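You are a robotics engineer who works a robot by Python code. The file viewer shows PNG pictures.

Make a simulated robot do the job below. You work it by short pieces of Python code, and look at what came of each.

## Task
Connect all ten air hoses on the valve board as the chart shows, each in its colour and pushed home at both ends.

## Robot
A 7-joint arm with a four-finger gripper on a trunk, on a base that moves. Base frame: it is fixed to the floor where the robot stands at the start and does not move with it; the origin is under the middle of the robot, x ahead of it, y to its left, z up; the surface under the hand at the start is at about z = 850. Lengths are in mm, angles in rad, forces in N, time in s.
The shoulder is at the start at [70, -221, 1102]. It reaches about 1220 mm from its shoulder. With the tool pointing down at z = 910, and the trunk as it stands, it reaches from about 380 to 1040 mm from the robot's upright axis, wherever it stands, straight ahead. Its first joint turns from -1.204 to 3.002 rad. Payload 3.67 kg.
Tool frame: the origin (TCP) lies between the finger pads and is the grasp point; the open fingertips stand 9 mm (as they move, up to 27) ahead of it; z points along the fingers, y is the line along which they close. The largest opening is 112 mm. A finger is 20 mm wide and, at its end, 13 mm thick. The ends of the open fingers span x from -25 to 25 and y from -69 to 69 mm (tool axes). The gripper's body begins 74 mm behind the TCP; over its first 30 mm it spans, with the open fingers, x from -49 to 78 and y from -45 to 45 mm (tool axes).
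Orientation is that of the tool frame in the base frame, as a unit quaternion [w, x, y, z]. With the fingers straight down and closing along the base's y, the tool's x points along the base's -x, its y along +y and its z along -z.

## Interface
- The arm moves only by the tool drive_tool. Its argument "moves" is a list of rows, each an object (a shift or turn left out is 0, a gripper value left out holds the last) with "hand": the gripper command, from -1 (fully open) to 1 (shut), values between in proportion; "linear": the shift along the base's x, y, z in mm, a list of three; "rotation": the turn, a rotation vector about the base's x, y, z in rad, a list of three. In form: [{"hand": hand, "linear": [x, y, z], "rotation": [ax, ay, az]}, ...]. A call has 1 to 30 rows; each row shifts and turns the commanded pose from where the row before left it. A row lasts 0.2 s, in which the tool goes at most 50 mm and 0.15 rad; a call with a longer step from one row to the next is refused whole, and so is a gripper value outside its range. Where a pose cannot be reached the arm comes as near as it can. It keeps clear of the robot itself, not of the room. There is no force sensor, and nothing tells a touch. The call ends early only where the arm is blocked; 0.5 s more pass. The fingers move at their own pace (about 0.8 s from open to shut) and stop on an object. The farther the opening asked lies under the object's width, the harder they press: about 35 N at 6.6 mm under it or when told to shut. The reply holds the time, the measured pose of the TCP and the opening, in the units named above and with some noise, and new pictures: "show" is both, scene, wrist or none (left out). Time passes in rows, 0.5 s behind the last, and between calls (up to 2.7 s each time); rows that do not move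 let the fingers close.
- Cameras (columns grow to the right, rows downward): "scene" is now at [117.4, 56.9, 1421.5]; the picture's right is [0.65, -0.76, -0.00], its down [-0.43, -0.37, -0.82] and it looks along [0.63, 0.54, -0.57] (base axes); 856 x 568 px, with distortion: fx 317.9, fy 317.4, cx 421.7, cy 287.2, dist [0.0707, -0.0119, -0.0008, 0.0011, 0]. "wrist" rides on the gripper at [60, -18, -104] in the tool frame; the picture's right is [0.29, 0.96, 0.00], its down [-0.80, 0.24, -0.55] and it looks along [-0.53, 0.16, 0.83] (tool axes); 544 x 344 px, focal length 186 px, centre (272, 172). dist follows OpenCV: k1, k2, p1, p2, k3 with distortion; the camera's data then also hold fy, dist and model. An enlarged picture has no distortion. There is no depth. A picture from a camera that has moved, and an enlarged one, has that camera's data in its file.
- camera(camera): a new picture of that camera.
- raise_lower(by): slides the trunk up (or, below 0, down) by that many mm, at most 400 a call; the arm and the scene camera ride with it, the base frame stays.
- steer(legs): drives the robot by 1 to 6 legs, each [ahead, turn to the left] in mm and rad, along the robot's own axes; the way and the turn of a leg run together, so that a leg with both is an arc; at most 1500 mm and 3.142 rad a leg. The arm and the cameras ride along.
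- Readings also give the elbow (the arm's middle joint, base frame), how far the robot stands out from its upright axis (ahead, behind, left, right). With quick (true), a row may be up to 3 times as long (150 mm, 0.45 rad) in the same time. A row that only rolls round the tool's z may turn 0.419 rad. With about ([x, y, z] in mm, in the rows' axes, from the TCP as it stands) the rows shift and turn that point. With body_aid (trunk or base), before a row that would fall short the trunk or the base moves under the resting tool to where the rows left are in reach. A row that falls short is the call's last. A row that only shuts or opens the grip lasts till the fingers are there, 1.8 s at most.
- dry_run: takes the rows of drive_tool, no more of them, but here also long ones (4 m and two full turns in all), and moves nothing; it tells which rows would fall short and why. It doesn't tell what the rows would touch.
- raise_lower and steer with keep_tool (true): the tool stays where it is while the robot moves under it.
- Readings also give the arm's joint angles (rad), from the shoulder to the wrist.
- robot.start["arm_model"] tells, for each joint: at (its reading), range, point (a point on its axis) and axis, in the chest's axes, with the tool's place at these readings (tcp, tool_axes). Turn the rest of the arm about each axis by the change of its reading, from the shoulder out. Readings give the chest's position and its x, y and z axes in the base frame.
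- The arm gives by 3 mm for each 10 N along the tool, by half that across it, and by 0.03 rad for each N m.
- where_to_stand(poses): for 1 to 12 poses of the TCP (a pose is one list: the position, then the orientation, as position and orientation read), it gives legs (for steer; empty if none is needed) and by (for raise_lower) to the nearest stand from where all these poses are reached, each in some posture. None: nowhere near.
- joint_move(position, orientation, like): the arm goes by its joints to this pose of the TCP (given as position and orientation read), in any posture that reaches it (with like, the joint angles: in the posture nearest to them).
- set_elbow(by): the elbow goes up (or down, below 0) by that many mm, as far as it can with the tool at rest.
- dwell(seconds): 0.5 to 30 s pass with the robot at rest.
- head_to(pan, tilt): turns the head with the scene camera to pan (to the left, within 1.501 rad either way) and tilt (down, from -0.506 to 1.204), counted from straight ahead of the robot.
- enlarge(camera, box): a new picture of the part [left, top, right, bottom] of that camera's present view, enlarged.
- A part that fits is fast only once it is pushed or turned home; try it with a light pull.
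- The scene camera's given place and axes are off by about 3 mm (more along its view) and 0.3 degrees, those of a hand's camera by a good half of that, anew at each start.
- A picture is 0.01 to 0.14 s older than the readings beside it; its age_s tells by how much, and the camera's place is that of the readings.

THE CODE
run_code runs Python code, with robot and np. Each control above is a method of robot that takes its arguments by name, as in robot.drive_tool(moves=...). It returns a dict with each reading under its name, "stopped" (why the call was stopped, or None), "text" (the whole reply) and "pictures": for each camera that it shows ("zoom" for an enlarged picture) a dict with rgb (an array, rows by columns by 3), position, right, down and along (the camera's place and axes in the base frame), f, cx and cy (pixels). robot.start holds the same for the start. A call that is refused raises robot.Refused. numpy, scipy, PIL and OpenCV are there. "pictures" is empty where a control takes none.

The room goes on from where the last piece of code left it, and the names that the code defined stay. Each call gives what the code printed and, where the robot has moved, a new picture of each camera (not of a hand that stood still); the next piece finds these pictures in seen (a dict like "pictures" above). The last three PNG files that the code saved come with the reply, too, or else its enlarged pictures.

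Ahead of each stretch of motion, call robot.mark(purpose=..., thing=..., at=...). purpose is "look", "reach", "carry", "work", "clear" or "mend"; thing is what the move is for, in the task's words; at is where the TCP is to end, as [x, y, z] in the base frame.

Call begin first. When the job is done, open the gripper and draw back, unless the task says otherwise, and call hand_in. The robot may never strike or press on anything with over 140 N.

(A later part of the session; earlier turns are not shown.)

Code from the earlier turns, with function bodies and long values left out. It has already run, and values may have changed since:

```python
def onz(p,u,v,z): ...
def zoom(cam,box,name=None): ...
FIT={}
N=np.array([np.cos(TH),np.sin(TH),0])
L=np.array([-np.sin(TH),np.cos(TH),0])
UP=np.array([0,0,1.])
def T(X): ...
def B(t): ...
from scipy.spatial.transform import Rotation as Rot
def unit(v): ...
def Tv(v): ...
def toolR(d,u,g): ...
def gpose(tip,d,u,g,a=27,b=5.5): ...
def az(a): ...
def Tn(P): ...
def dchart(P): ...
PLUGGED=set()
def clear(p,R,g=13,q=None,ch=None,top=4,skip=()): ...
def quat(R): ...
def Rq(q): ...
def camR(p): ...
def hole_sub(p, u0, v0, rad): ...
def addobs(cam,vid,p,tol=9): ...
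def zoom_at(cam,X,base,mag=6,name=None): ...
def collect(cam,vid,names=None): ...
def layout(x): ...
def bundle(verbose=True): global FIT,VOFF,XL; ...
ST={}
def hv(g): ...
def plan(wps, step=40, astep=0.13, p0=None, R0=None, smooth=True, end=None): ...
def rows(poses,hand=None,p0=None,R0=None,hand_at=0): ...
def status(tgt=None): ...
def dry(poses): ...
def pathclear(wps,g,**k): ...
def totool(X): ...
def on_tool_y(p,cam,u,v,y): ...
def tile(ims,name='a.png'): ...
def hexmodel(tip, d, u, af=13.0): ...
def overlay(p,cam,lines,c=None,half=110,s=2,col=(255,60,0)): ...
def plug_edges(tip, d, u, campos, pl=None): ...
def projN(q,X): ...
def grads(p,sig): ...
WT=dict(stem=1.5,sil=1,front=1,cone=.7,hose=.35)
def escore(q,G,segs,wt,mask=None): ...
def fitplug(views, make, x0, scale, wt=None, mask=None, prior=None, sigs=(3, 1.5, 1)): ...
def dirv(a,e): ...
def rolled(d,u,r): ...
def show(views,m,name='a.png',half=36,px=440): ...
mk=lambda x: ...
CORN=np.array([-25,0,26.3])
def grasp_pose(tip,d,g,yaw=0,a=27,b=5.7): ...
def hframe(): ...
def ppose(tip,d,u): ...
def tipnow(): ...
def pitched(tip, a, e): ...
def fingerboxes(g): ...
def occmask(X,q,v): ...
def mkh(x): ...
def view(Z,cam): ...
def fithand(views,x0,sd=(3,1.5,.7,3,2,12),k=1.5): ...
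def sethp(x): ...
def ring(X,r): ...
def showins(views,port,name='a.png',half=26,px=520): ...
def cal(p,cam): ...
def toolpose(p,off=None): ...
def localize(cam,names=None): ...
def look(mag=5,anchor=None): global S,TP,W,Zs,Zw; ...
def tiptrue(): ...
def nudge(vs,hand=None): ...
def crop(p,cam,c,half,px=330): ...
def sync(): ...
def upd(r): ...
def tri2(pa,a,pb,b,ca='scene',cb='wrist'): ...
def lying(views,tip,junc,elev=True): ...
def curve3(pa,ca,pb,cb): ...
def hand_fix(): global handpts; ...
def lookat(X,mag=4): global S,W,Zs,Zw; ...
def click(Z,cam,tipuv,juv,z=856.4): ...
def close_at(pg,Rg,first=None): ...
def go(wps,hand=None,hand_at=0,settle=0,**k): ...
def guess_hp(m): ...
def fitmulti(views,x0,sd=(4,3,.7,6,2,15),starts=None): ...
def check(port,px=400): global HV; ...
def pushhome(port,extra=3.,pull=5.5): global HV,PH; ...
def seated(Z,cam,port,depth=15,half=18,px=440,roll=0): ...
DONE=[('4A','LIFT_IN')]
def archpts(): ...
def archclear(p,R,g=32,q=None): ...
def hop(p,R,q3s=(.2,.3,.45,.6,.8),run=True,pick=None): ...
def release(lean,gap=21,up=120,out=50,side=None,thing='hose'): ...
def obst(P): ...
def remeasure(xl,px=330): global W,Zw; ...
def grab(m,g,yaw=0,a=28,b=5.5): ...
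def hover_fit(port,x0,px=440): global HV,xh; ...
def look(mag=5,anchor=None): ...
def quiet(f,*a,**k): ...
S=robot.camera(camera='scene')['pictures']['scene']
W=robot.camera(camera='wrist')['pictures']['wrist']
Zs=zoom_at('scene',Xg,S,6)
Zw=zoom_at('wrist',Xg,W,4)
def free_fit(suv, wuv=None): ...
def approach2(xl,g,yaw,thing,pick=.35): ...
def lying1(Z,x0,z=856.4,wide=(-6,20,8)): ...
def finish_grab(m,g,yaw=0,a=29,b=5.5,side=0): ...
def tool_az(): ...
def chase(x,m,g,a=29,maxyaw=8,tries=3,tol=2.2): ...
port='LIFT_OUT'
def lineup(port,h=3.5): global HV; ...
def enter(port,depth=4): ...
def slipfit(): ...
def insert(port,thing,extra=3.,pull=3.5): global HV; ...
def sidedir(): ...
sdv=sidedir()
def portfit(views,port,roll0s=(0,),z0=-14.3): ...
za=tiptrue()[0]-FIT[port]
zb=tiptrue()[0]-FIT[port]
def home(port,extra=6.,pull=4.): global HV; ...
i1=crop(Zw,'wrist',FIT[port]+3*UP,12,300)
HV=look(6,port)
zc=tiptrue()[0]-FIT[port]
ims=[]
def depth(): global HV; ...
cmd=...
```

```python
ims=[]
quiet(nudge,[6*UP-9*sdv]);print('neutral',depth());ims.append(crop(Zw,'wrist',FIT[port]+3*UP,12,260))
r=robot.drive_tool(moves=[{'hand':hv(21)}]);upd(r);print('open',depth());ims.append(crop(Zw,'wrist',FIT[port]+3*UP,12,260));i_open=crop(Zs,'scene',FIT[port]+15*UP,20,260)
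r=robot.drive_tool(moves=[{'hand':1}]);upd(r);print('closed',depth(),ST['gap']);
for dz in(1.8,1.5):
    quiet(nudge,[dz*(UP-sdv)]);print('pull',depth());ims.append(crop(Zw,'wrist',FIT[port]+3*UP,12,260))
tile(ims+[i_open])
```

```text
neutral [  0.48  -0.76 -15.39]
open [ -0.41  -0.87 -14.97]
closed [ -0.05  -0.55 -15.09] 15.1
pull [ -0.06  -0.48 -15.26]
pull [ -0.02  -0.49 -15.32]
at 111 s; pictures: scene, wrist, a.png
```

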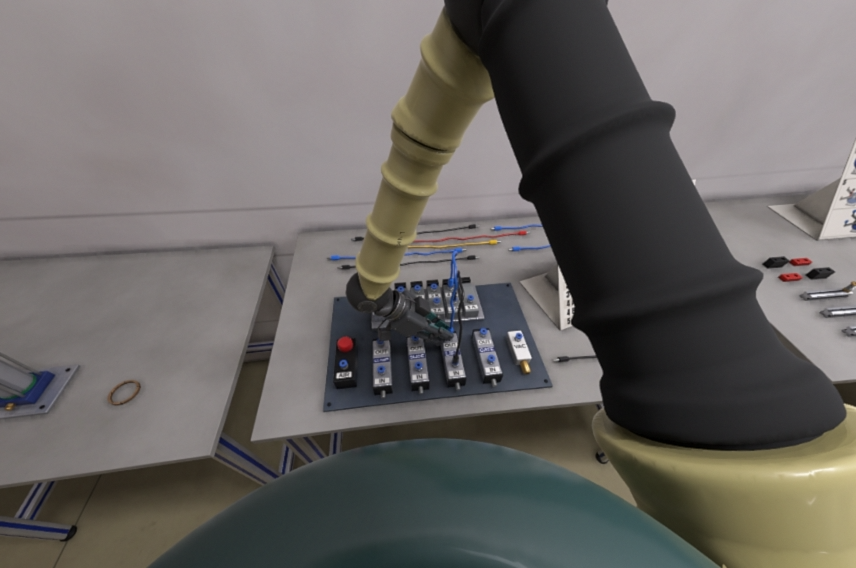

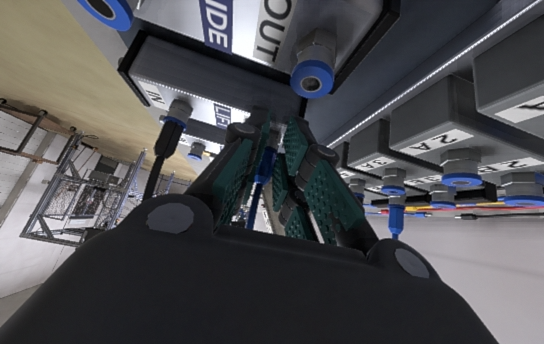

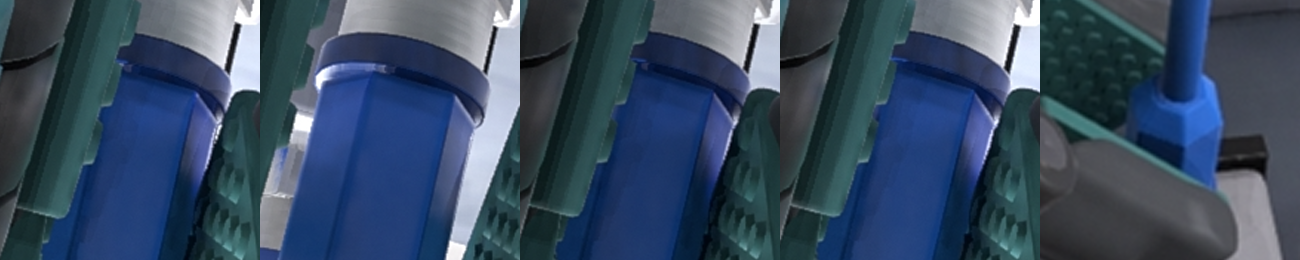

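```python
PLUGGED.add('LIFT_OUT');DONE.append(('4B','LIFT_OUT'))
def home(port,extra=5.5,pull=1.2):
    global HV
    sdv=sidedir();z0=(tiptrue()[0]-FIT[port])[2];rem=14.5+z0;n=int(np.ceil(rem/5.5));tot=extra+.5
    quiet(nudge,[-rem/n*UP]*n+[tot/2*(sdv*.7-UP)]*2+[0*UP]);HV=look(6,port);za=tiptrue()[0]-FIT[port];over=rem+tot-(z0-za[2]);print('pushed: tip rel',Tv(za),'over %.1f'%over)
    ims=[crop(Zs,'scene',FIT[port]+5*UP,20,260),crop(Zw,'wrist',FIT[port]+3*UP,12,260)]
    if za[2]>-14.6:
        quiet(nudge,[2.2*(sdv*.7-UP),0*UP]);HV=look(6,port);z1=za[2];za=tiptrue()[0]-FIT[port];over+=2.2-(z1-za[2]);tot+=2.2;print('pushed more: tip rel',Tv(za),'over %.1f'%over);ims.append(crop(Zw,'wrist',FIT[port]+3*UP,12,260))
    up=np.clip(over,0,9)+pull;quiet(nudge,[(up*UP-tot*sdv*.7)/2]*2);HV=look(6,port);zb=tiptrue()[0]-FIT[port];print('light pull: tip rel',Tv(zb),'rose %.2f'%(zb-za)[2])
    ims+=[crop(Zw,'wrist',FIT[port]+3*UP,12,260)];tile(ims);return (zb-za)[2]<.7 and zb[2]<-14.3
def scene_plug(tip,a):
    global S,Zs
    S=robot.camera(camera='scene')['pictures']['scene'];Zs=zoom_at('scene',B([tip[0],tip[1],856])-20*az(a),S,6)
    mk=lambda x:(B([x[0],x[1],856.]),az(x[2]),UP);best=None
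    for dn in(-2,0,2):
      for dl in(-2,1):
        x,s=fitplug([(Zs,'scene')],mk,[tip[0]+dn,tip[1]+dl,a],[1,1,3],sigs=(2.5,1.2),wt=dict(WT,hose=0))
        if best is None or s>best[1]:best=(x,s)
    print('scene plug',best);show([(Zs,'scene')],mk(best[0]),'b.png',px=220,half=30);return list(best[0])
def approach1(xl,g,thing,yaw=0,gap=27,ph=990):
    pg,Rg=grasp_pose(B([xl[0],xl[1],856.5]),az(xl[2]),g,yaw,a=28.5,b=5.3);print(clear(pg,Rg,gap))
    robot.mark(purpose='reach',thing=thing,at=pg.tolist())
    pa,Ra=gpose(B([xl[0],xl[1],ph])-15*az(xl[2]),az(xl[2]+yaw),UP,42)
    if hop(pa,Ra):
        wps=[(pg+60*UP,Rg@Rot.from_euler('y',-4,degrees=True).as_matrix()),(pg+15*UP,Rg,22)]
        t=dry(plan(wps));print(t)
        if 'every row' in t: go(wps,settle=1,hand=hv(gap) if abs(gap-ST['gap'])>3.1 else None);return True
release(90,up=140,out=100,side=50*N,thing='blue hose at LIFT OUT')
xl=scene_plug((484.5,-172),-92)
if approach1(xl,22,'blue hose',gap=26): x,m=remeasure(xl)
```

```text
t=112.9 T=[ 173.1   82.4 1071.9] gap=30.0 q=[ 2.31 -0.15  0.69  1.87  2.19  1.35 -0.26] elb=[  41.  -51. 1604.] stopped=None
scene plug (array([ 480.29, -171.06,  -91.53]), np.float64(79.73452858929664))
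[(1.0, 'A', 'table'), (15.0, 'knuck', 'table'), (24.4, 'body', 'table'), (28.8, 'Bf', 'table')]
hop to [ 2.   -0.07  0.3   1.2   2.05  1.35  2.37] clear (85.2, 'Bf', '1B') arch [98, 99, 89, 76, 66, 62, 71, 88, 113, 136, 164] [[172.0, 81.0, 1070.0], [243.0, 59.0, 1056.0], [311.0, 26.0, 1043.0], [374.0, -17.0, 1032.0], [431.0, -69.0, 1024.0], [481.0, -126.0, 1021.0]]
t=117.6 T=[ 482.5 -126.1 1021.5] gap=30.0 q=[ 2.   -0.07  0.31  1.2   2.04  1.36  2.38] elb=[ 134. -101. 1462.] stopped=None err=[1.04 0.11 0.82] rot=[0.18 0.04 0.35]
every row is in reach
t=120.0 T=[ 480.  -127.2  898.6] gap=25.2 q=[ 1.7  -0.22  0.14  0.97  1.93  1.52  2.46] elb=[ 154.  -36. 1313.] stopped=None err=[-1.49  0.37 -0.68] rot=[ 0.08 -0.01 -0.03]
lying [ 483.02 -171.44  -91.27    4.51] 36.1
ahead 29.2 side -4.1 corner z 865.5
at 120 s; pictures: scene, wrist, b.png, a.png
```

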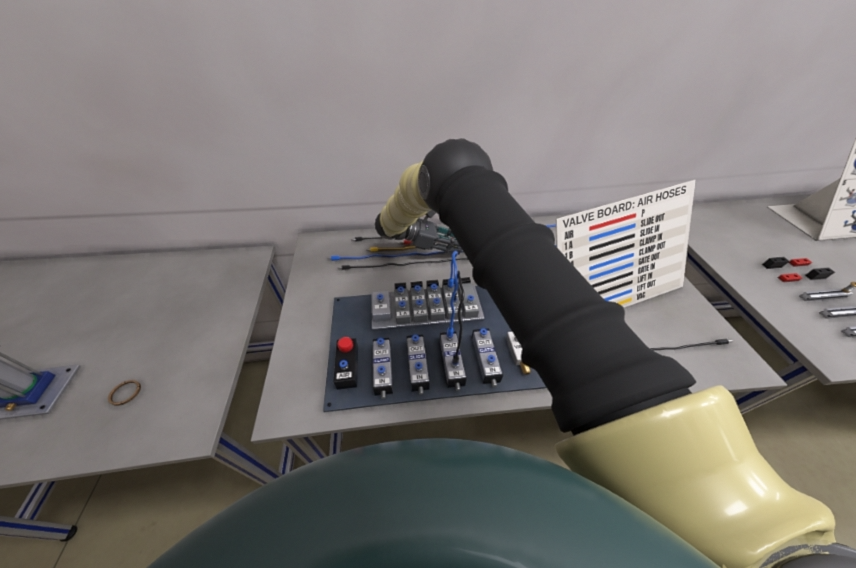

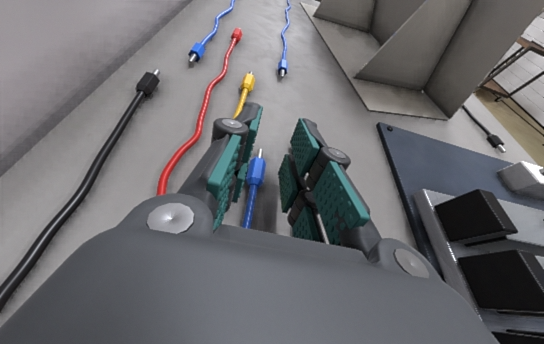

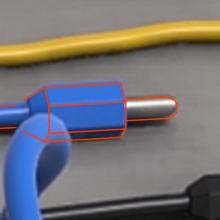

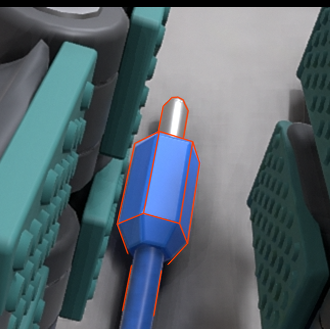

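```python
x0=grab(m,22,0,a=28.5);print(np.array(x0))
port='1A';lean=-45
def carry(wps,port,lean,thing):
    robot.mark(purpose='carry',thing=thing,at=ppose(FIT[port]-15*UP,-UP,az(lean))[0].tolist())
    ps=plan(wps);print('path',pathclear(wps[1:],15) if len(wps)>1 else '',len(ps),'arch',[archclear(p,R,15) for p,R in ps[::2]]);t=dry(ps);print(t)
    if 'every row' in t: go(wps,settle=1);return True
wps=[(ST['p']+30*UP,ST['R'],25),pitched(B([465,-130,935]),-85,30),pitched(B([390,-10,965]),-60,75),pitched(B([285,55,965]),-45,90),ppose(FIT[port]+13*UP,-UP,az(lean))+(20,)]
if 14<ST['gap']<16.5 and carry(wps,port,lean,'blue hose to 1A'): hover_fit(port,x0,px=360)
```

```text
t=120.8 T=[ 484.4 -126.8  886.4] gap=25.2 q=[ 1.67 -0.21  0.14  0.93  1.92  1.52  2.45] elb=[ 154.  -35. 1296.] stopped=None err=[0.39 1.09 2.42] rot=[ 0.05 -0.1  -0.25]
corner z 853.3
t=121.5 T=[ 484.5 -129.   882.9] gap=15.1 q=[ 1.66 -0.22  0.14  0.92  1.92  1.53  2.45] elb=[ 154.  -38. 1291.] stopped=None err=[ 0.55 -1.08 -1.08] rot=[-0.23  0.02 -0.3 ]
corner z 849.9
[27.3   5.52  0.   21.77  0.    0.  ]
path (12.9, 'A', 'table') 19 arch [163, 152, 140, 126, 113, 105, 94, 66, 47, 33]
every row is in reach
t=125.8 T=[251.8  37.1 974.2] gap=15.1 q=[1.95 0.48 0.86 1.79 2.28 0.94 1.63] elb=[  91. -368. 1428.] stopped=None err=[ 2.69 -3.06 -0.44] rot=[ 0.    0.08 -0.19]
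  fit [28.98  4.85 -0.15 22.29 -0.68  1.83] 89.0
  fit [29.    4.82 -0.15 22.44 -0.73  1.93] 88.9
  fit [28.99  4.83 -0.16 22.39 -0.66  1.46] 88.8
  fit [30.65  2.53  0.12 27.19 -1.21  3.38] 68.5
tip rel [ 3.29 -2.22 10.63] [ 0.01  0.   -1.  ]
at 126 s; pictures: scene, wrist, a.png
```

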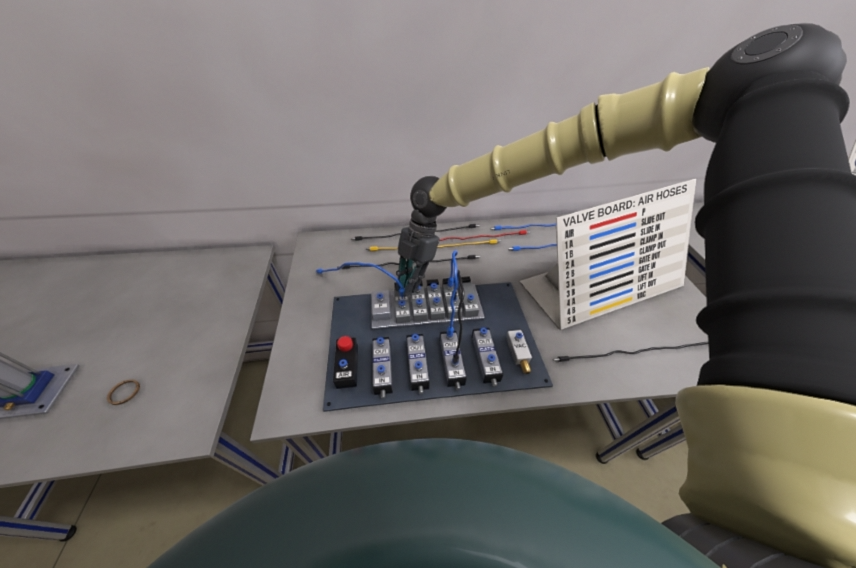

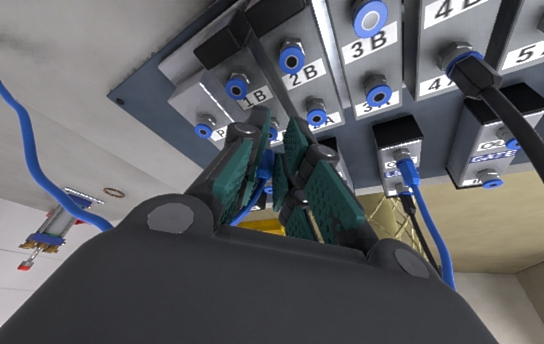

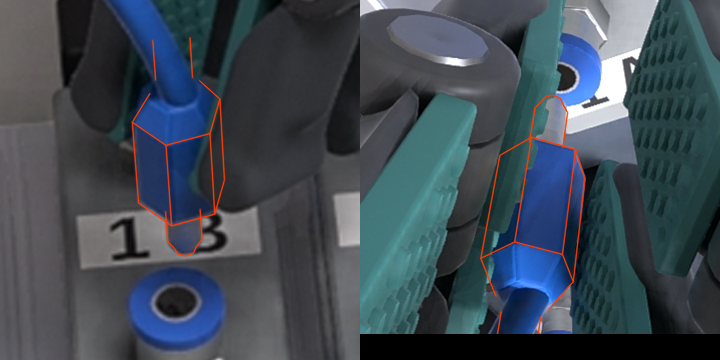

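```python
def insert(port,thing,extra=5.5):
    global HV
    robot.mark(purpose='work',thing=thing,at=(TP[0]+FIT[port]-15*UP-tiptrue()[0]).tolist())
    lineup(port);enter(port);HV=look(5,port);rel=Tv(tiptrue()[0]-FIT[port]);sl=slipfit()
    print('entered: tip rel',rel,'slip',sl)
    if rel[2]>-2.2 or np.hypot(*rel[:2])>1.7 or abs(sl[0])>1.8:
        showins(HV,port);return False
    return home(port,extra)
print(insert(port,'blue hose into 1A'))
```

```text
clear [(2.6, 'Bf', '2A'), (6.4, 'Bf', '1B'), (8.6, 'A', '1A')]
lined up [-0.88  0.44  2.32]
entered: tip rel [-0.26 -0.19 -2.68] slip [-0.15 -0.11 -0.01 -0.84  0.61 -1.26]
pushed: tip rel [ -0.18   0.03 -14.45] over 6.1
pushed more: tip rel [ -0.18   0.26 -15.23] over 7.5
light pull: tip rel [ -0.11   0.24 -15.2 ] rose 0.04
True
at 130 s; pictures: scene, wrist, a.png
```

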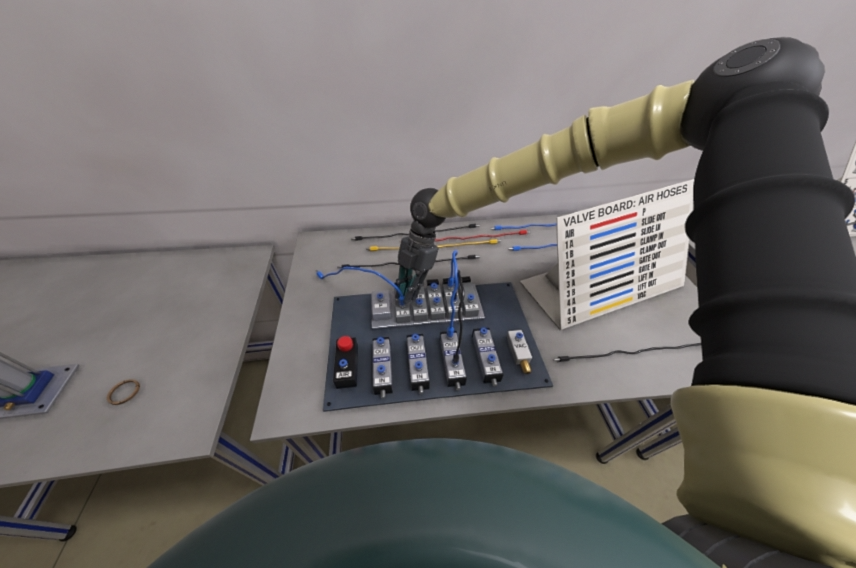

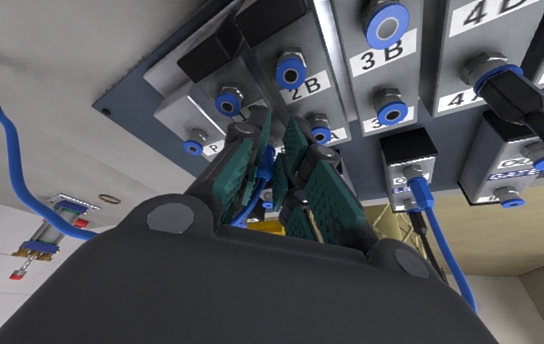

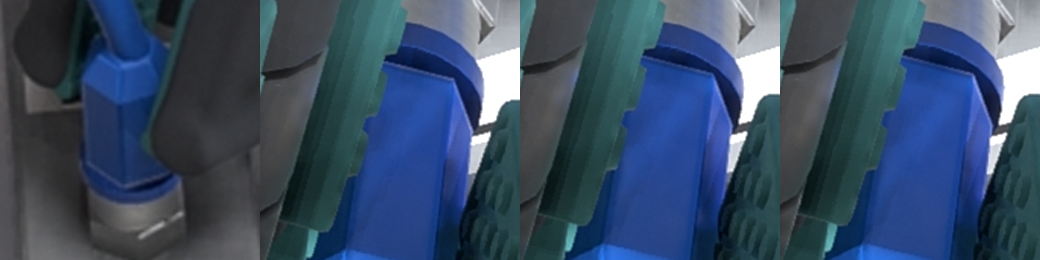

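```python
PLUGGED.add(port)
release(lean,gap=19.5,up=150,out=40,side=50*L+40*N,thing='blue hose at 1A')
def look_free(uv):
    global S,W,Zs,Zw
    S=robot.camera(camera='scene')['pictures']['scene'];W=robot.camera(camera='wrist')['pictures']['wrist']
    Xg=onz(cal(S,'scene'),*uv,857);print(T(Xg))
    Zs=zoom_at('scene',Xg,S,6);Zw=zoom_at('wrist',Xg,W,4);tile([Zw['rgb'],Zs['rgb'][110:454,200:700]])
look_free((321,275))
```

```text
t=132.9 T=[ 314.    65.2 1097.2] gap=29.4 q=[2.03 0.44 0.96 1.62 2.41 1.14 1.58] elb=[  88. -341. 1473.] stopped=None
[412.57 295.79 857.  ]
at 133 s; pictures: scene, wrist, a.png
```

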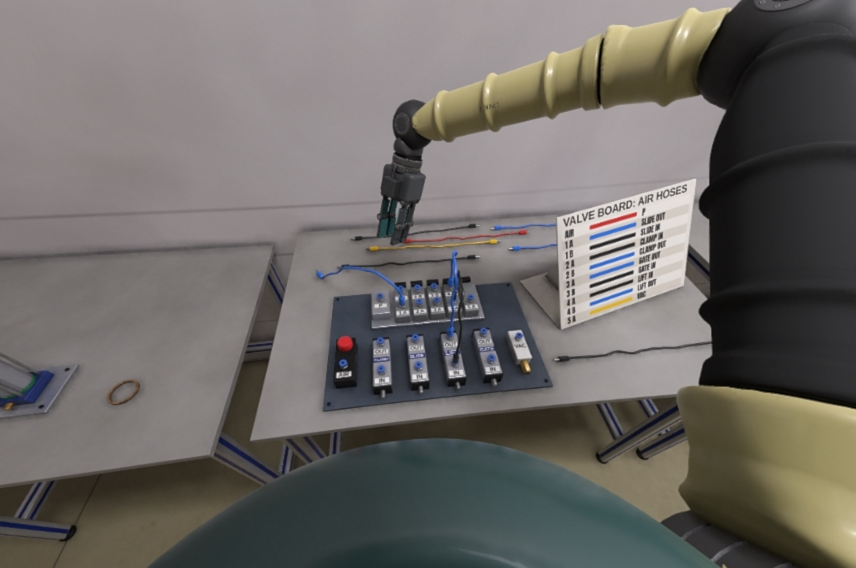

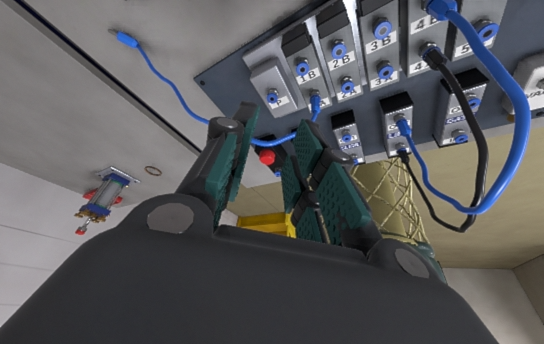

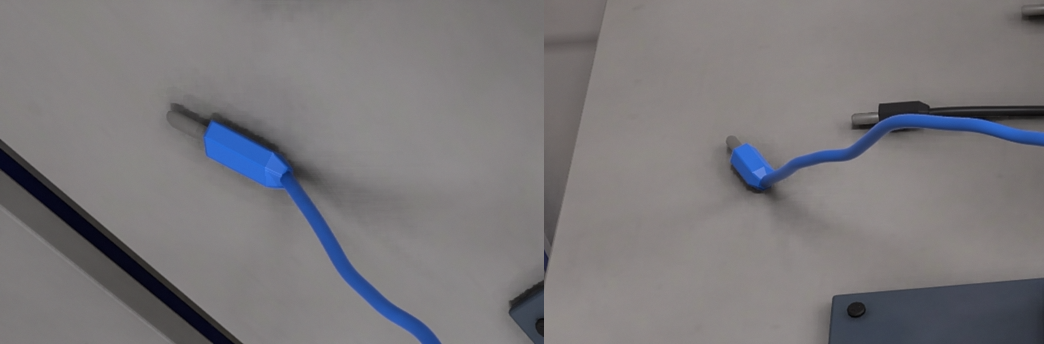

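```python
xf=free_fit([(729,137),(768,181)],[(166,114),(288,176)])
xl=[xf[0],xf[1],xf[3]];G2=35
def approach2(xl,g,yaw,thing,pick=.35,lead=8):
    d=az(xl[2]);pg,Rg=grasp_pose(B([xl[0],xl[1],856.5]),d,g,yaw,a=29,b=5.3);print(clear(pg,Rg,30),'arch',archclear(pg,Rg))
    robot.mark(purpose='reach',thing=thing,at=pg.tolist())
    if hop(pg+160*UP+40*d,Rg,pick=pick):
        wps=[(pg+60*UP+25*d,Rg),(pg+12*UP+lead*d,Rg,20)]
        t=dry(plan(wps));print(t)
        if 'every row' in t: go(wps,settle=1);return True
if approach2(xl,G2,4,'free end of blue hose from 1A'): x,m=remeasure(xl)
```

```text
[438.71 314.86 856.02] 0.7 [403.54 291.5  856.75] 0.5
plug [438.03 314.82 856.47  31.81  -0.03   3.32] 109.6
[(0.8, 'A', 'table'), (22.9, 'knuck', 'table'), (25.4, 'Bf', 'table'), (45.1, 'body', 'board')] arch 218
hop to [2.   0.02 0.8  1.61 0.53 0.46 1.94] clear (119.2, 'A', 'sol') arch [115, 125, 145, 163, 181, 186, 184, 184, 184, 185, 188] [[313.0, 66.0, 1097.0], [372.0, 76.0, 1058.0], [426.0, 106.0, 1046.0], [462.0, 162.0, 1049.0], [468.0, 237.0, 1053.0], [442.0, 316.0, 1047.0]]
t=136.8 T=[ 441.2  315.8 1046.8] gap=29.4 q=[1.98 0.03 0.82 1.6  0.53 0.48 1.9 ] elb=[ 132. -138. 1464.] stopped=None err=[-0.31 -0.59  0.06] rot=[ 0.02 -0.05  0.21]
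every row is in reach
t=139.0 T=[414.9 297.1 898.1] gap=29.4 q=[1.72 0.08 0.85 1.59 0.27 0.61 1.96] elb=[ 163. -164. 1331.] stopped=None err=[ 0.6  -2.41 -0.66] rot=[-0.03  0.07 -0.32]
lying [444.23 316.73  27.33   3.8 ] 51.0
ahead 27.9 side -2.8 corner z 862.5
at 139 s; pictures: scene, wrist, b.png, a.png
```

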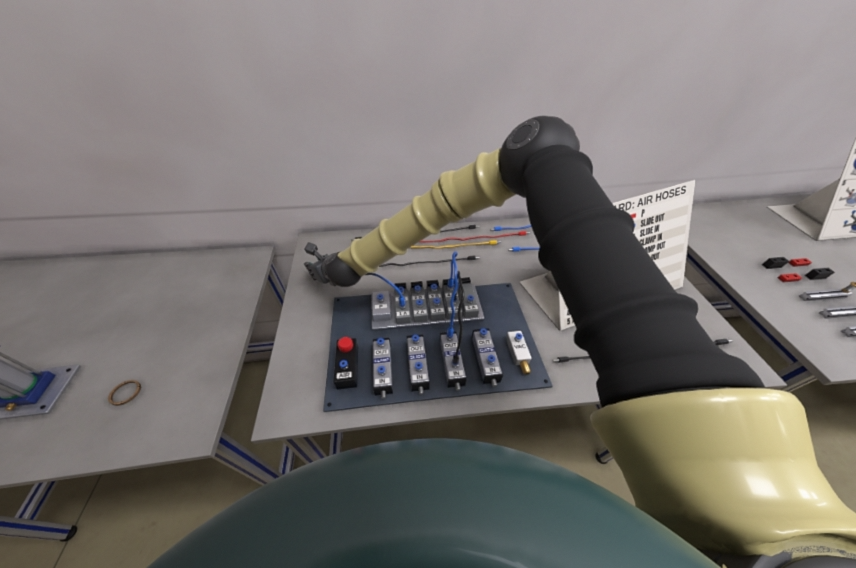

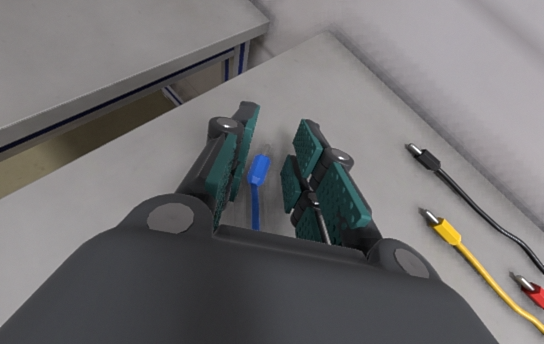

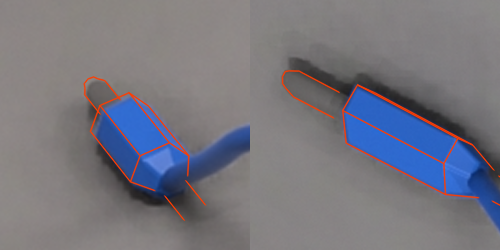

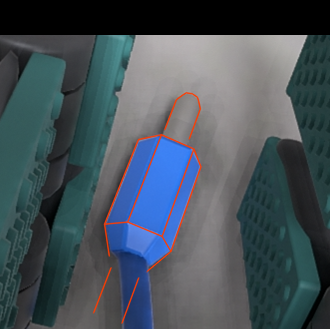

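```python
def take2(x,m,g,lead=5):
    yaw=np.clip(tool_az()-x[2],-7,7);pg,Rg=grasp_pose(m[0],m[1],g,yaw,a=29-lead,b=5.2);cl=clear(pg,Rg,ST['gap'],top=2,skip=('table',));print(cl)
    if cl[0][0]<0:return x,m,None
    go([(pg,Rg,8)],settle=1);x,m=remeasure(x,260);x,m,ok=chase(x,m,g,maxyaw=8)
    return x,m,(finish_grab(m,g,tool_az()-x[2]) if ok else None)
x,m,x0=take2(x,m,G2)
```

```text
[(45.1, 'body', 'board'), (57.4, 'knuck', 'board')]
t=139.8 T=[417.2 301.7 887.4] gap=29.4 q=[1.7  0.06 0.85 1.57 0.27 0.62 1.96] elb=[ 165. -156. 1321.] stopped=None err=[0.2  0.04 0.68] rot=[-0.11  0.12  0.39]
lying [452.84 319.48  20.6   -0.45] 52.6
ahead 32.8 side -0.9 corner z 851.9
[(44.9, 'body', 'board'), (62.3, 'knuck', 'board')]
t=140.8 T=[416.9 308.  886.7] gap=29.4 q=[1.69 0.02 0.85 1.56 0.34 0.72 2.  ] elb=[ 166. -135. 1321.] stopped=None err=[-2.5   2.16  0.11] rot=[ 0.13 -0.09 -0.33]
lying [453.28 321.31  13.88  -0.26] 55.1
ahead 31.5 side -1.2 corner z 851.1
[(44.9, 'body', 'board'), (60.1, 'knuck', 'board')]
t=141.6 T=[420.7 311.3 886.8] gap=29.4 q=[ 1.68 -0.01  0.86  1.54  0.41  0.82  2.01] elb=[ 165. -117. 1317.] stopped=None err=[ 2.22 -0.33  0.27] rot=[ 0.05 -0.06  0.07]
lying [452.77 320.92  13.2    3.52] 56.8
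ahead 26.3 side -1.0 corner z 851.3
[(44.9, 'body', 'board'), (59.7, 'knuck', 'board')]
t=142.2 T=[416.5 312.4 886.8] gap=29.4 q=[ 1.68 -0.01  0.86  1.54  0.42  0.83  2.02] elb=[ 164. -116. 1317.] stopped=None err=[-1.29  0.66  0.25] rot=[ 0.07 -0.14  0.29]
lying [450.24 319.4   13.02   2.77] 57.0
ahead 27.2 side 1.8 corner z 851.3
adjust [-1.25 -2.14 -0.35]
t=143.0 T=[415.4 309.4 886.5] gap=15.1 q=[ 1.68 -0.01  0.86  1.55  0.41  0.84  2.02] elb=[ 165. -119. 1320.] stopped=None
corner z 851.0
[28.71  4.39  0.   34.78  0.    0.  ]
at 143 s; pictures: scene, wrist, a.png
```

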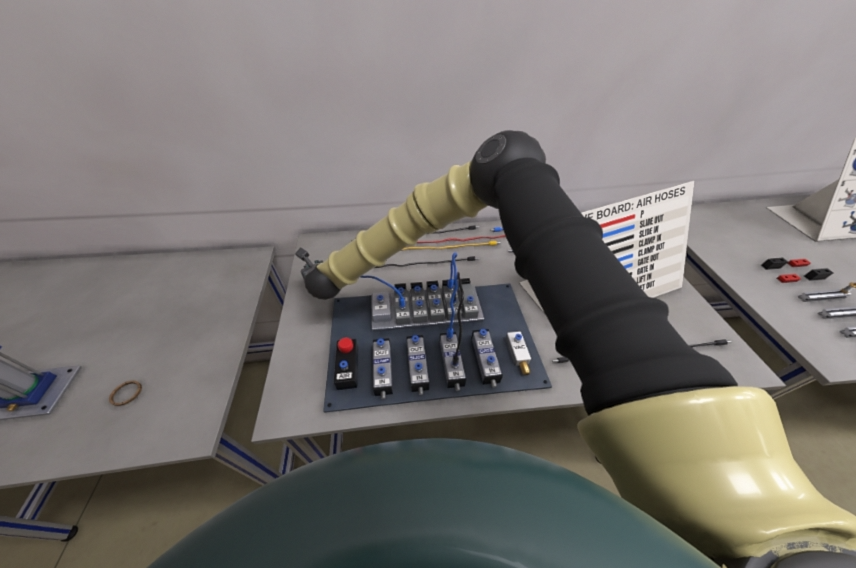

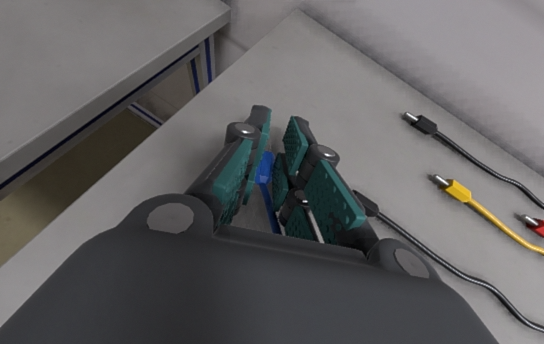

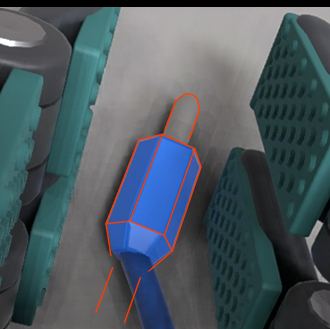

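```python
port='SLIDE_OUT';lean=90;d=m[1]
wps=[(ST['p']+40*UP-15*d-10*L,ST['R'],25),pitched(B([390,275,960]),35,28),pitched(B([270,190,990]),70,65),pitched(B([150,75,975]),90,90),ppose(FIT[port]+14*UP,-UP,az(lean))+(20,)]
if carry(wps,port,lean,'blue hose to SLIDE OUT'): hover_fit(port,x0,px=360)
```

```text
path (13.6, 'A', 'table') 21 arch [254, 236, 243, 253, 254, 251, 247, 195, 134, 103, 81]
every row is in reach
t=147.8 T=[129.1  68.3 959.5] gap=15.1 q=[ 2.07 -0.    0.78  2.    1.88  1.3   0.05] elb=[ 114. -120. 1504.] stopped=None err=[ 3.17  2.17 -1.73] rot=[-0.19 -0.46  0.38]
  fit [27.21  3.91 -0.11 33.46  0.41  2.71] 70.7
  fit [27.39  3.89 -0.16 34.36  0.68  3.97] 69.6
  fit [27.47  3.84 -0.17 35.03  0.49  4.97] 69.4
  fit [27.35  3.95 -0.14 33.98  0.62  3.37] 69.4
tip rel [ 3.13 -0.08 14.14] [ 0.02 -0.03 -1.  ]
at 148 s; pictures: scene, wrist, a.png
```

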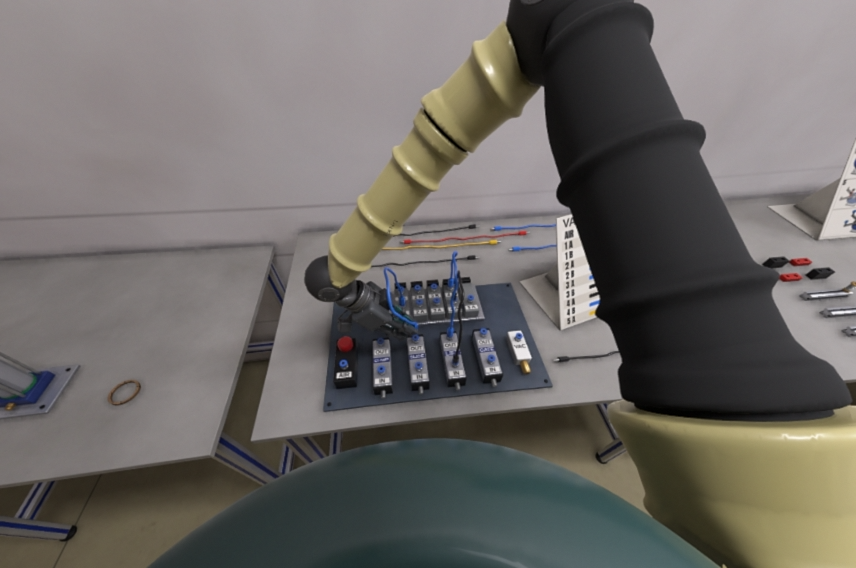

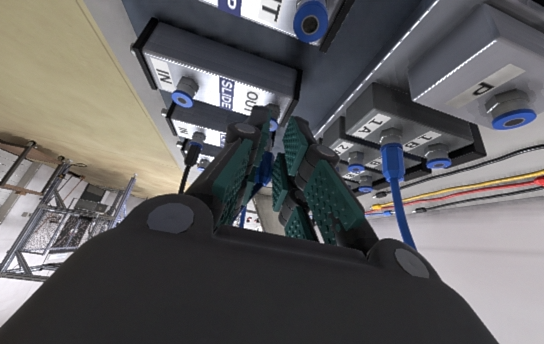

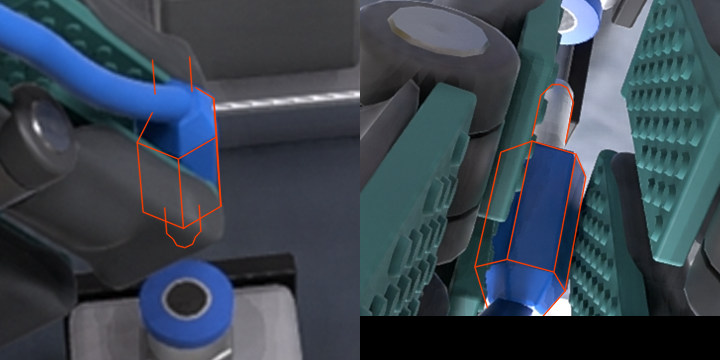

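```python
ok=insert(port,'blue hose into SLIDE OUT');print(ok)
zoom('scene',[340,240,500,346],'b.png')
```

```text
clear [(4.7, 'A', 'SLIDE_OUT'), (11.9, 'Bf', 'cyl'), (13.6, 'Bf', 'SLIDE_OUT')]
lined up [-0.66  0.84  4.86]
entered: tip rel [ 0.55 -1.43 -4.15] slip [ 0.15  0.01 -0.   -0.09  0.26 -0.56]
pushed: tip rel [  0.37  -1.2  -15.38] over 5.1
light pull: tip rel [  0.33  -0.94 -15.37] rose 0.01
True
at 152 s; pictures: scene, wrist, a.png, b.png
```

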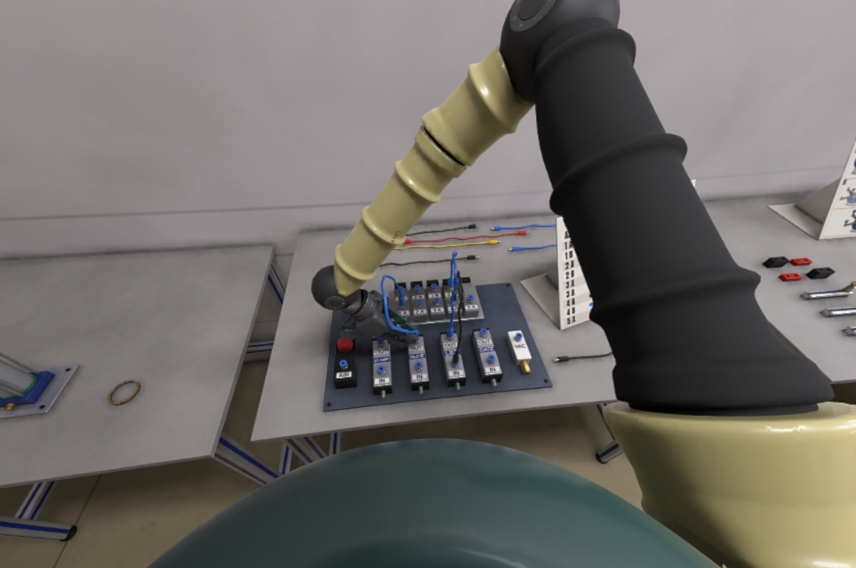

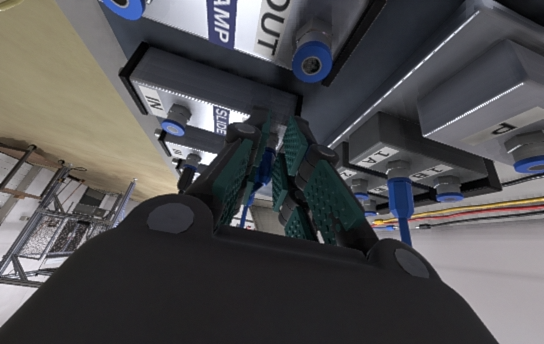

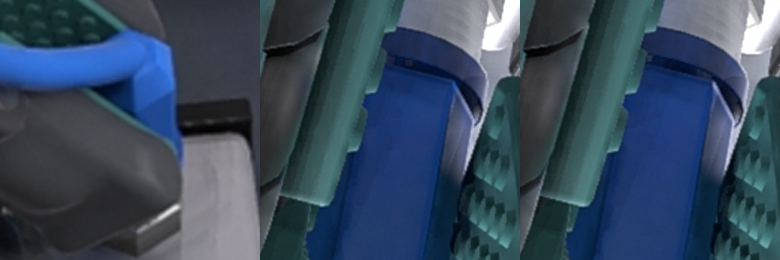

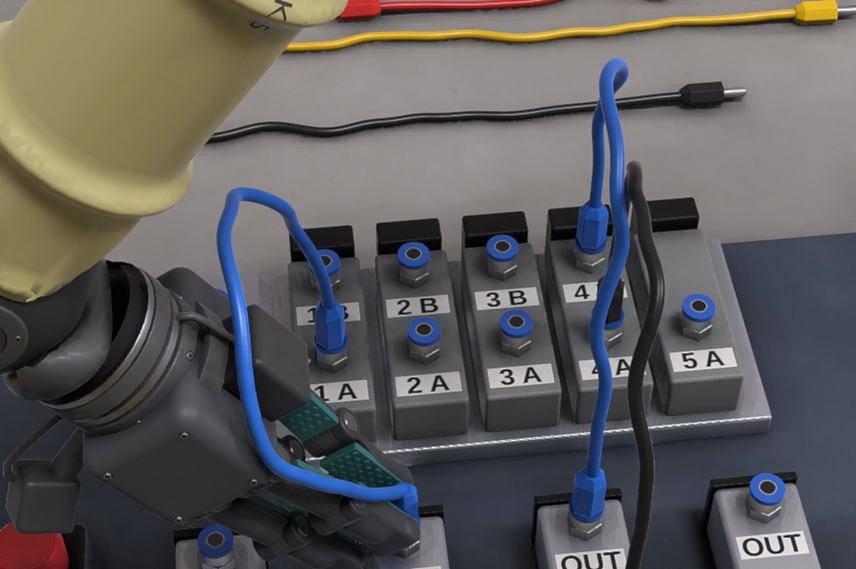

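```python
PLUGGED.add(port);DONE.append(('1A',port))
u=az(lean);robot.mark(purpose='clear',thing='blue hose at SLIDE OUT',at=(ST['p']+150*UP+90*u).tolist())
r=robot.drive_tool(moves=[{'hand':hv(21)},{'linear':(14*UP+7*u).tolist()},{'linear':(25*UP+12*u).tolist()},{'linear':(30*UP+14*u).tolist()}]);upd(r);status()
zoom('scene',[340,240,500,346],'a.png')
```

```text
t=153.6 T=[130.5  97.7 998.4] gap=20.8 q=[2.1  0.   0.85 1.97 1.96 1.34 0.01] elb=[ 104. -126. 1521.] stopped=None
at 154 s; pictures: scene, wrist, a.png
```

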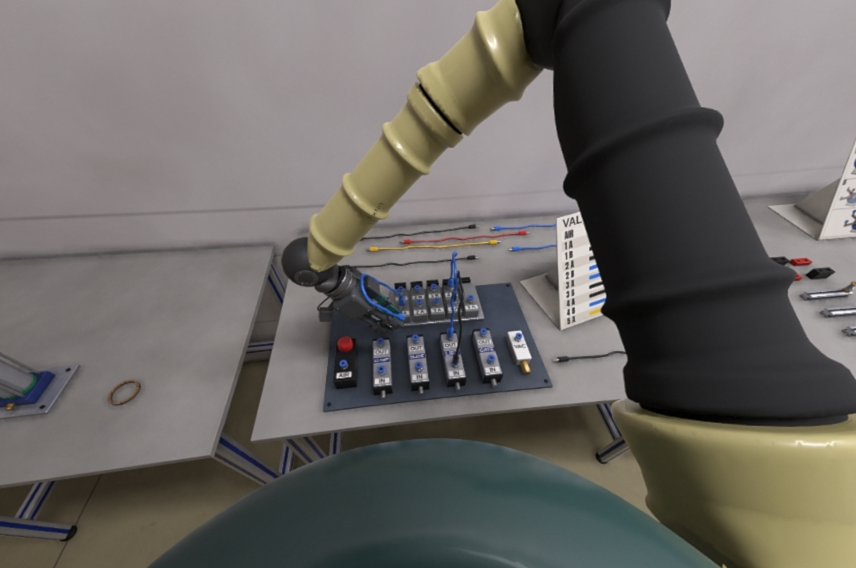

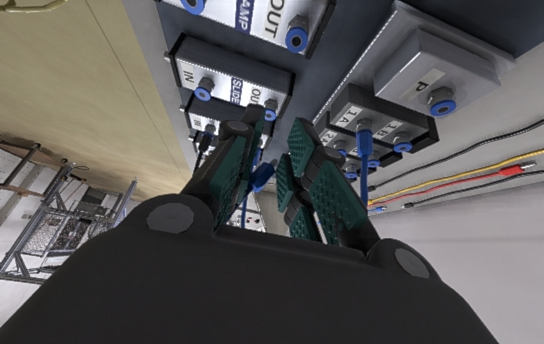

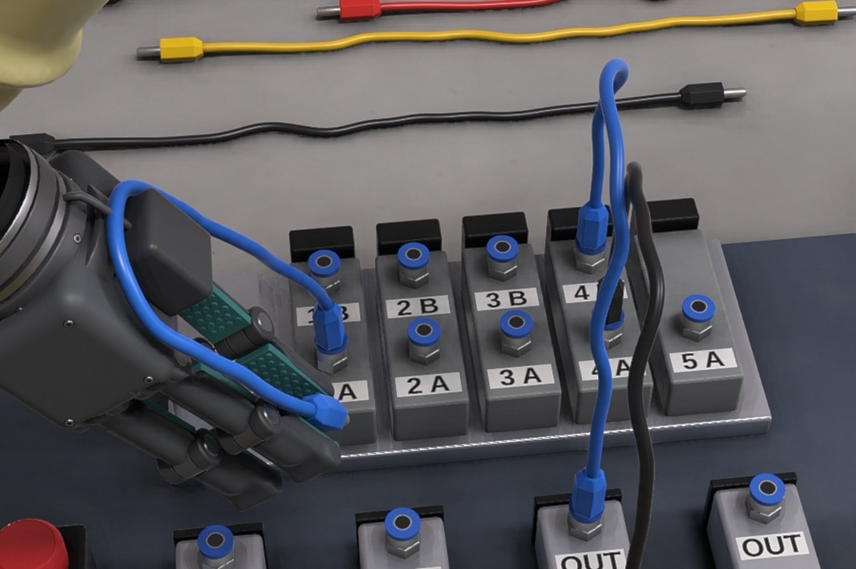

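```python
PLUGGED.discard('SLIDE_OUT');DONE.pop()
HV=look(4,'1A');Z1=zoom_at('wrist',FIT['1A']+5*UP,W,6)
c=TP[0]+TP[1]@np.array([-28,0,25.])
Zs=zoom_at('scene',c-30*TP[1][:,2],S,6,'b.png');Zw=zoom_at('wrist',c,W,4)
tile([Zw['rgb'],crop(Z1,'wrist',FIT['1A']+4*UP,16,344)])
```

```text
at 154 s; pictures: b.png, a.png
```

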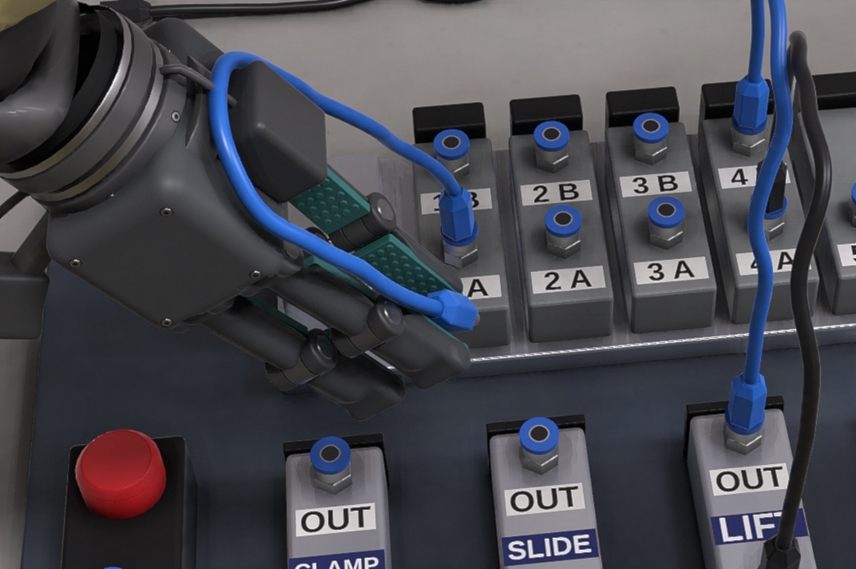

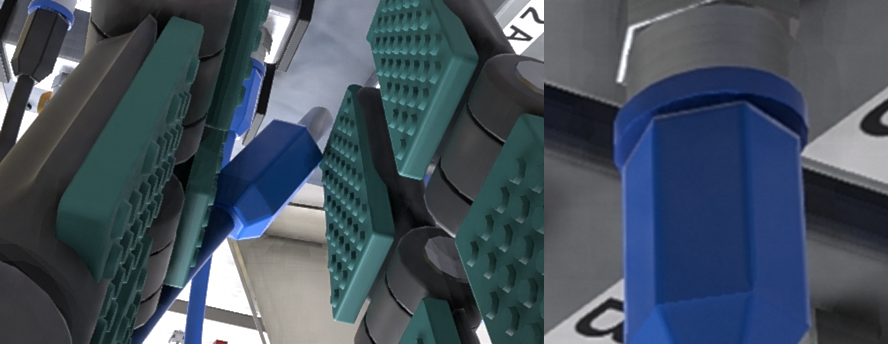

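```python
tipX,e1=tri2(Zs,(476,322),Zw,(323,110));jX,e2=tri2(Zs,(440,303),Zw,(226,218));print(e1,e2,totool(tipX),totool(jX),np.linalg.norm(tipX-jX))
HV=[(Zs,'scene',TP,ST['gap']),(Zw,'wrist',TP,ST['gap'])]
tt,jj=TP[1].T@(tipX-TP[0]),TP[1].T@(jX-TP[0]);dd=unit(tt-jj);g=np.degrees(np.arctan2(dd[0],dd[2]));yw=np.degrees(np.arcsin(dd[1]));G=np.radians(g)
c=tt-27*dd-CORN;xi=[27+c@[np.sin(G),0,np.cos(G)],c@[np.cos(G),0,-np.sin(G)],c[1],g,yw,0];print(np.array(xi))
res=[fitplug(HV,mkh,xi[:5]+[r0],[2,2,1.5,5,4,8],mask=occmask,wt=dict(WT,hose=0),sigs=(3,2,1.1)) for r0 in(-20,0,20)]
x,s=max(res,key=lambda t:t[1]);print(x,s);mm=mkh(x);print('sleeve front',mm[0]-15*mm[1],'rear',mm[0]-36*mm[1]);show(HV,mm,px=400,half=32)
```

```text
0.7 0.2 [-20.64   9.67  42.42] [-28.48  -6.75   6.22] 40.51240685431532
[17.76  0.14 -1.6  12.25 23.85  0.  ]
[ 15.68   0.05   3.17  10.77  25.92 -17.22] 104.5970333030649
sleeve front [-24.84   3.47  26.89] rear [-28.37  -5.71   8.34]
at 154 s; pictures: a.png
```

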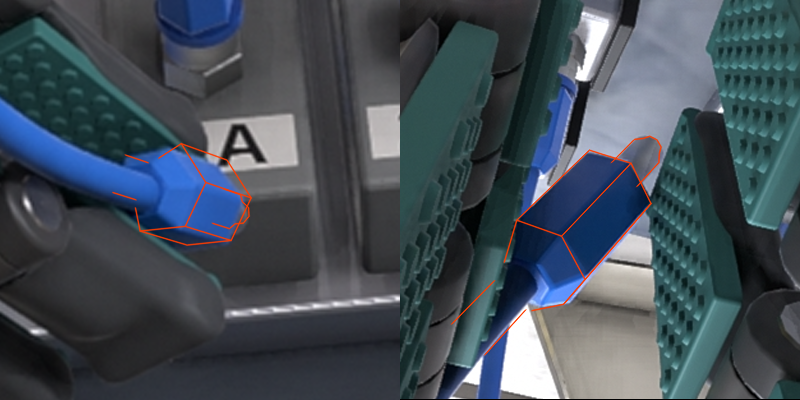

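```python
KB=np.array([-40,0,-140.]);top1A=FIT['1A']+27*UP;print('now',T(ST['p']+ST['R']@KB),np.linalg.norm(ST['p']+ST['R']@KB-top1A))
def poseK(K,a,tilt): # tilt>0: hand leans toward a (face up); <0 overhanging
    R=toolR(-UP,az(a),tilt);return B(K)-R@KB,R
wps=[poseK([225,190,1115],75,32),poseK([345,200,1070],50,18),poseK([352,205,1050],48,-8),poseK([345,200,1015],48,-38)]
for w in wps:print(T(w[0]+w[1]@CORN).round(),round(np.linalg.norm(w[0]+w[1]@KB-top1A)),clear(*w,21,top=1))
robot.mark(purpose='mend',thing='free end of blue hose from 1A',at=wps[-1][0].tolist())
t=dry(plan(wps,step=30));print(t)
if 'every row' in t: go(wps,step=30,settle=1)
zoom('scene',[290,215,450,321],'a.png')
```

```text
now [ 129.53  141.73 1139.36] 232.5432963197484
[205. 117. 966.] 213 [(36.8, 'Bf', 'P')]
[321. 172. 907.] 220 [(35.8, 'Bf', 'board')]
[377. 233. 887.] 217 [(37.0, 'A', 'table')]
[421. 285. 893.] 194 [(42.9, 'A', 'table')]
every row is in reach
t=158.1 T=[420.3 287.7 931.1] gap=20.8 q=[ 1.91 -0.01  0.7   1.51  1.26  0.24  1.08] elb=[ 144. -124. 1425.] stopped=None err=[-3.5   0.18  1.84] rot=[-0.26 -0.12 -0.22]
at 159 s; pictures: scene, wrist, a.png
```

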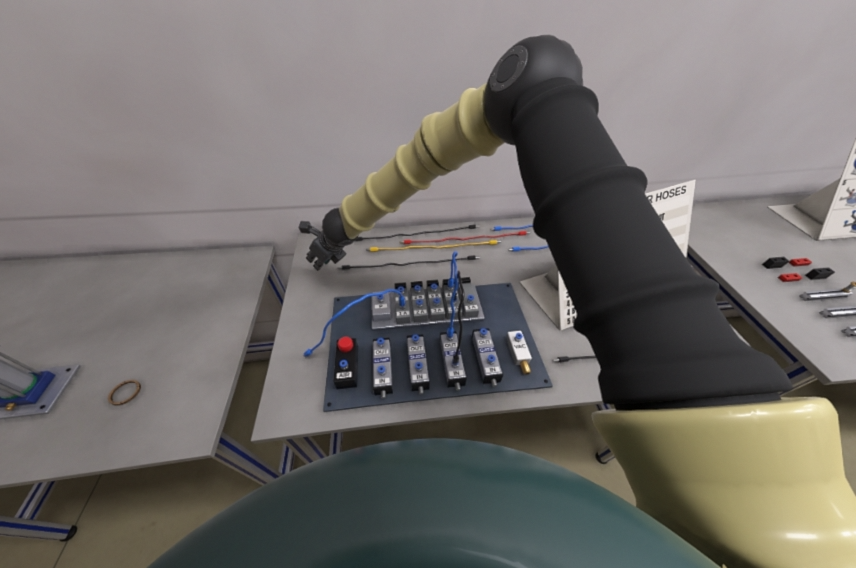

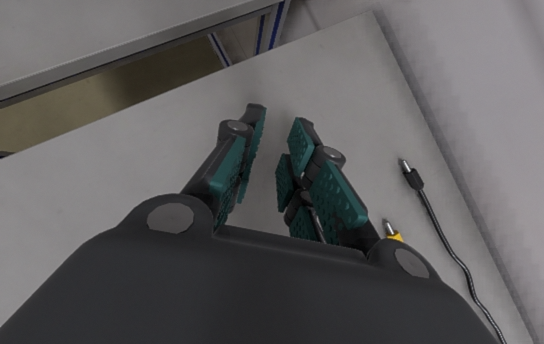

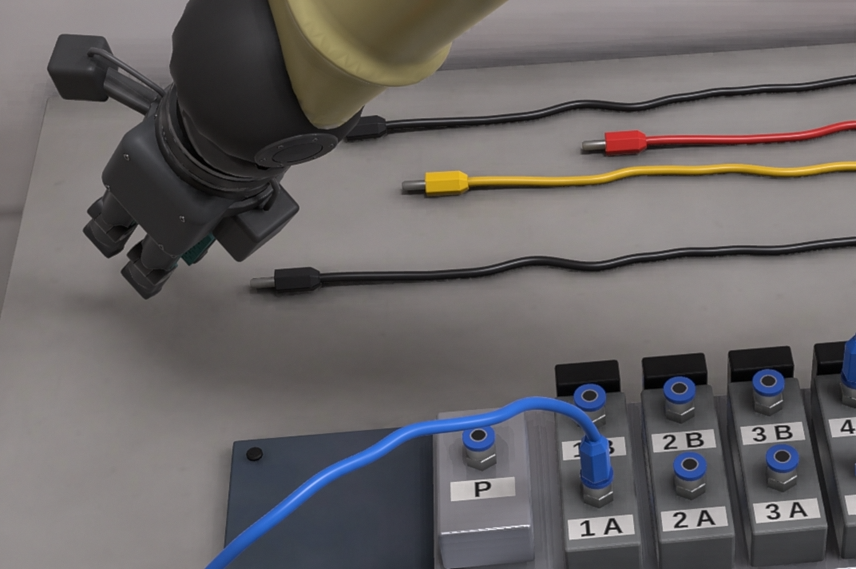

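```python
S=robot.camera(camera='scene')['pictures']['scene'];Xg=onz(cal(S,'scene'),309,353,857);print(T(Xg))
Zs=zoom_at('scene',Xg,S,6,'a.png')
```

```text
[144.15 301.32 857.  ]
at 159 s; pictures: a.png
```

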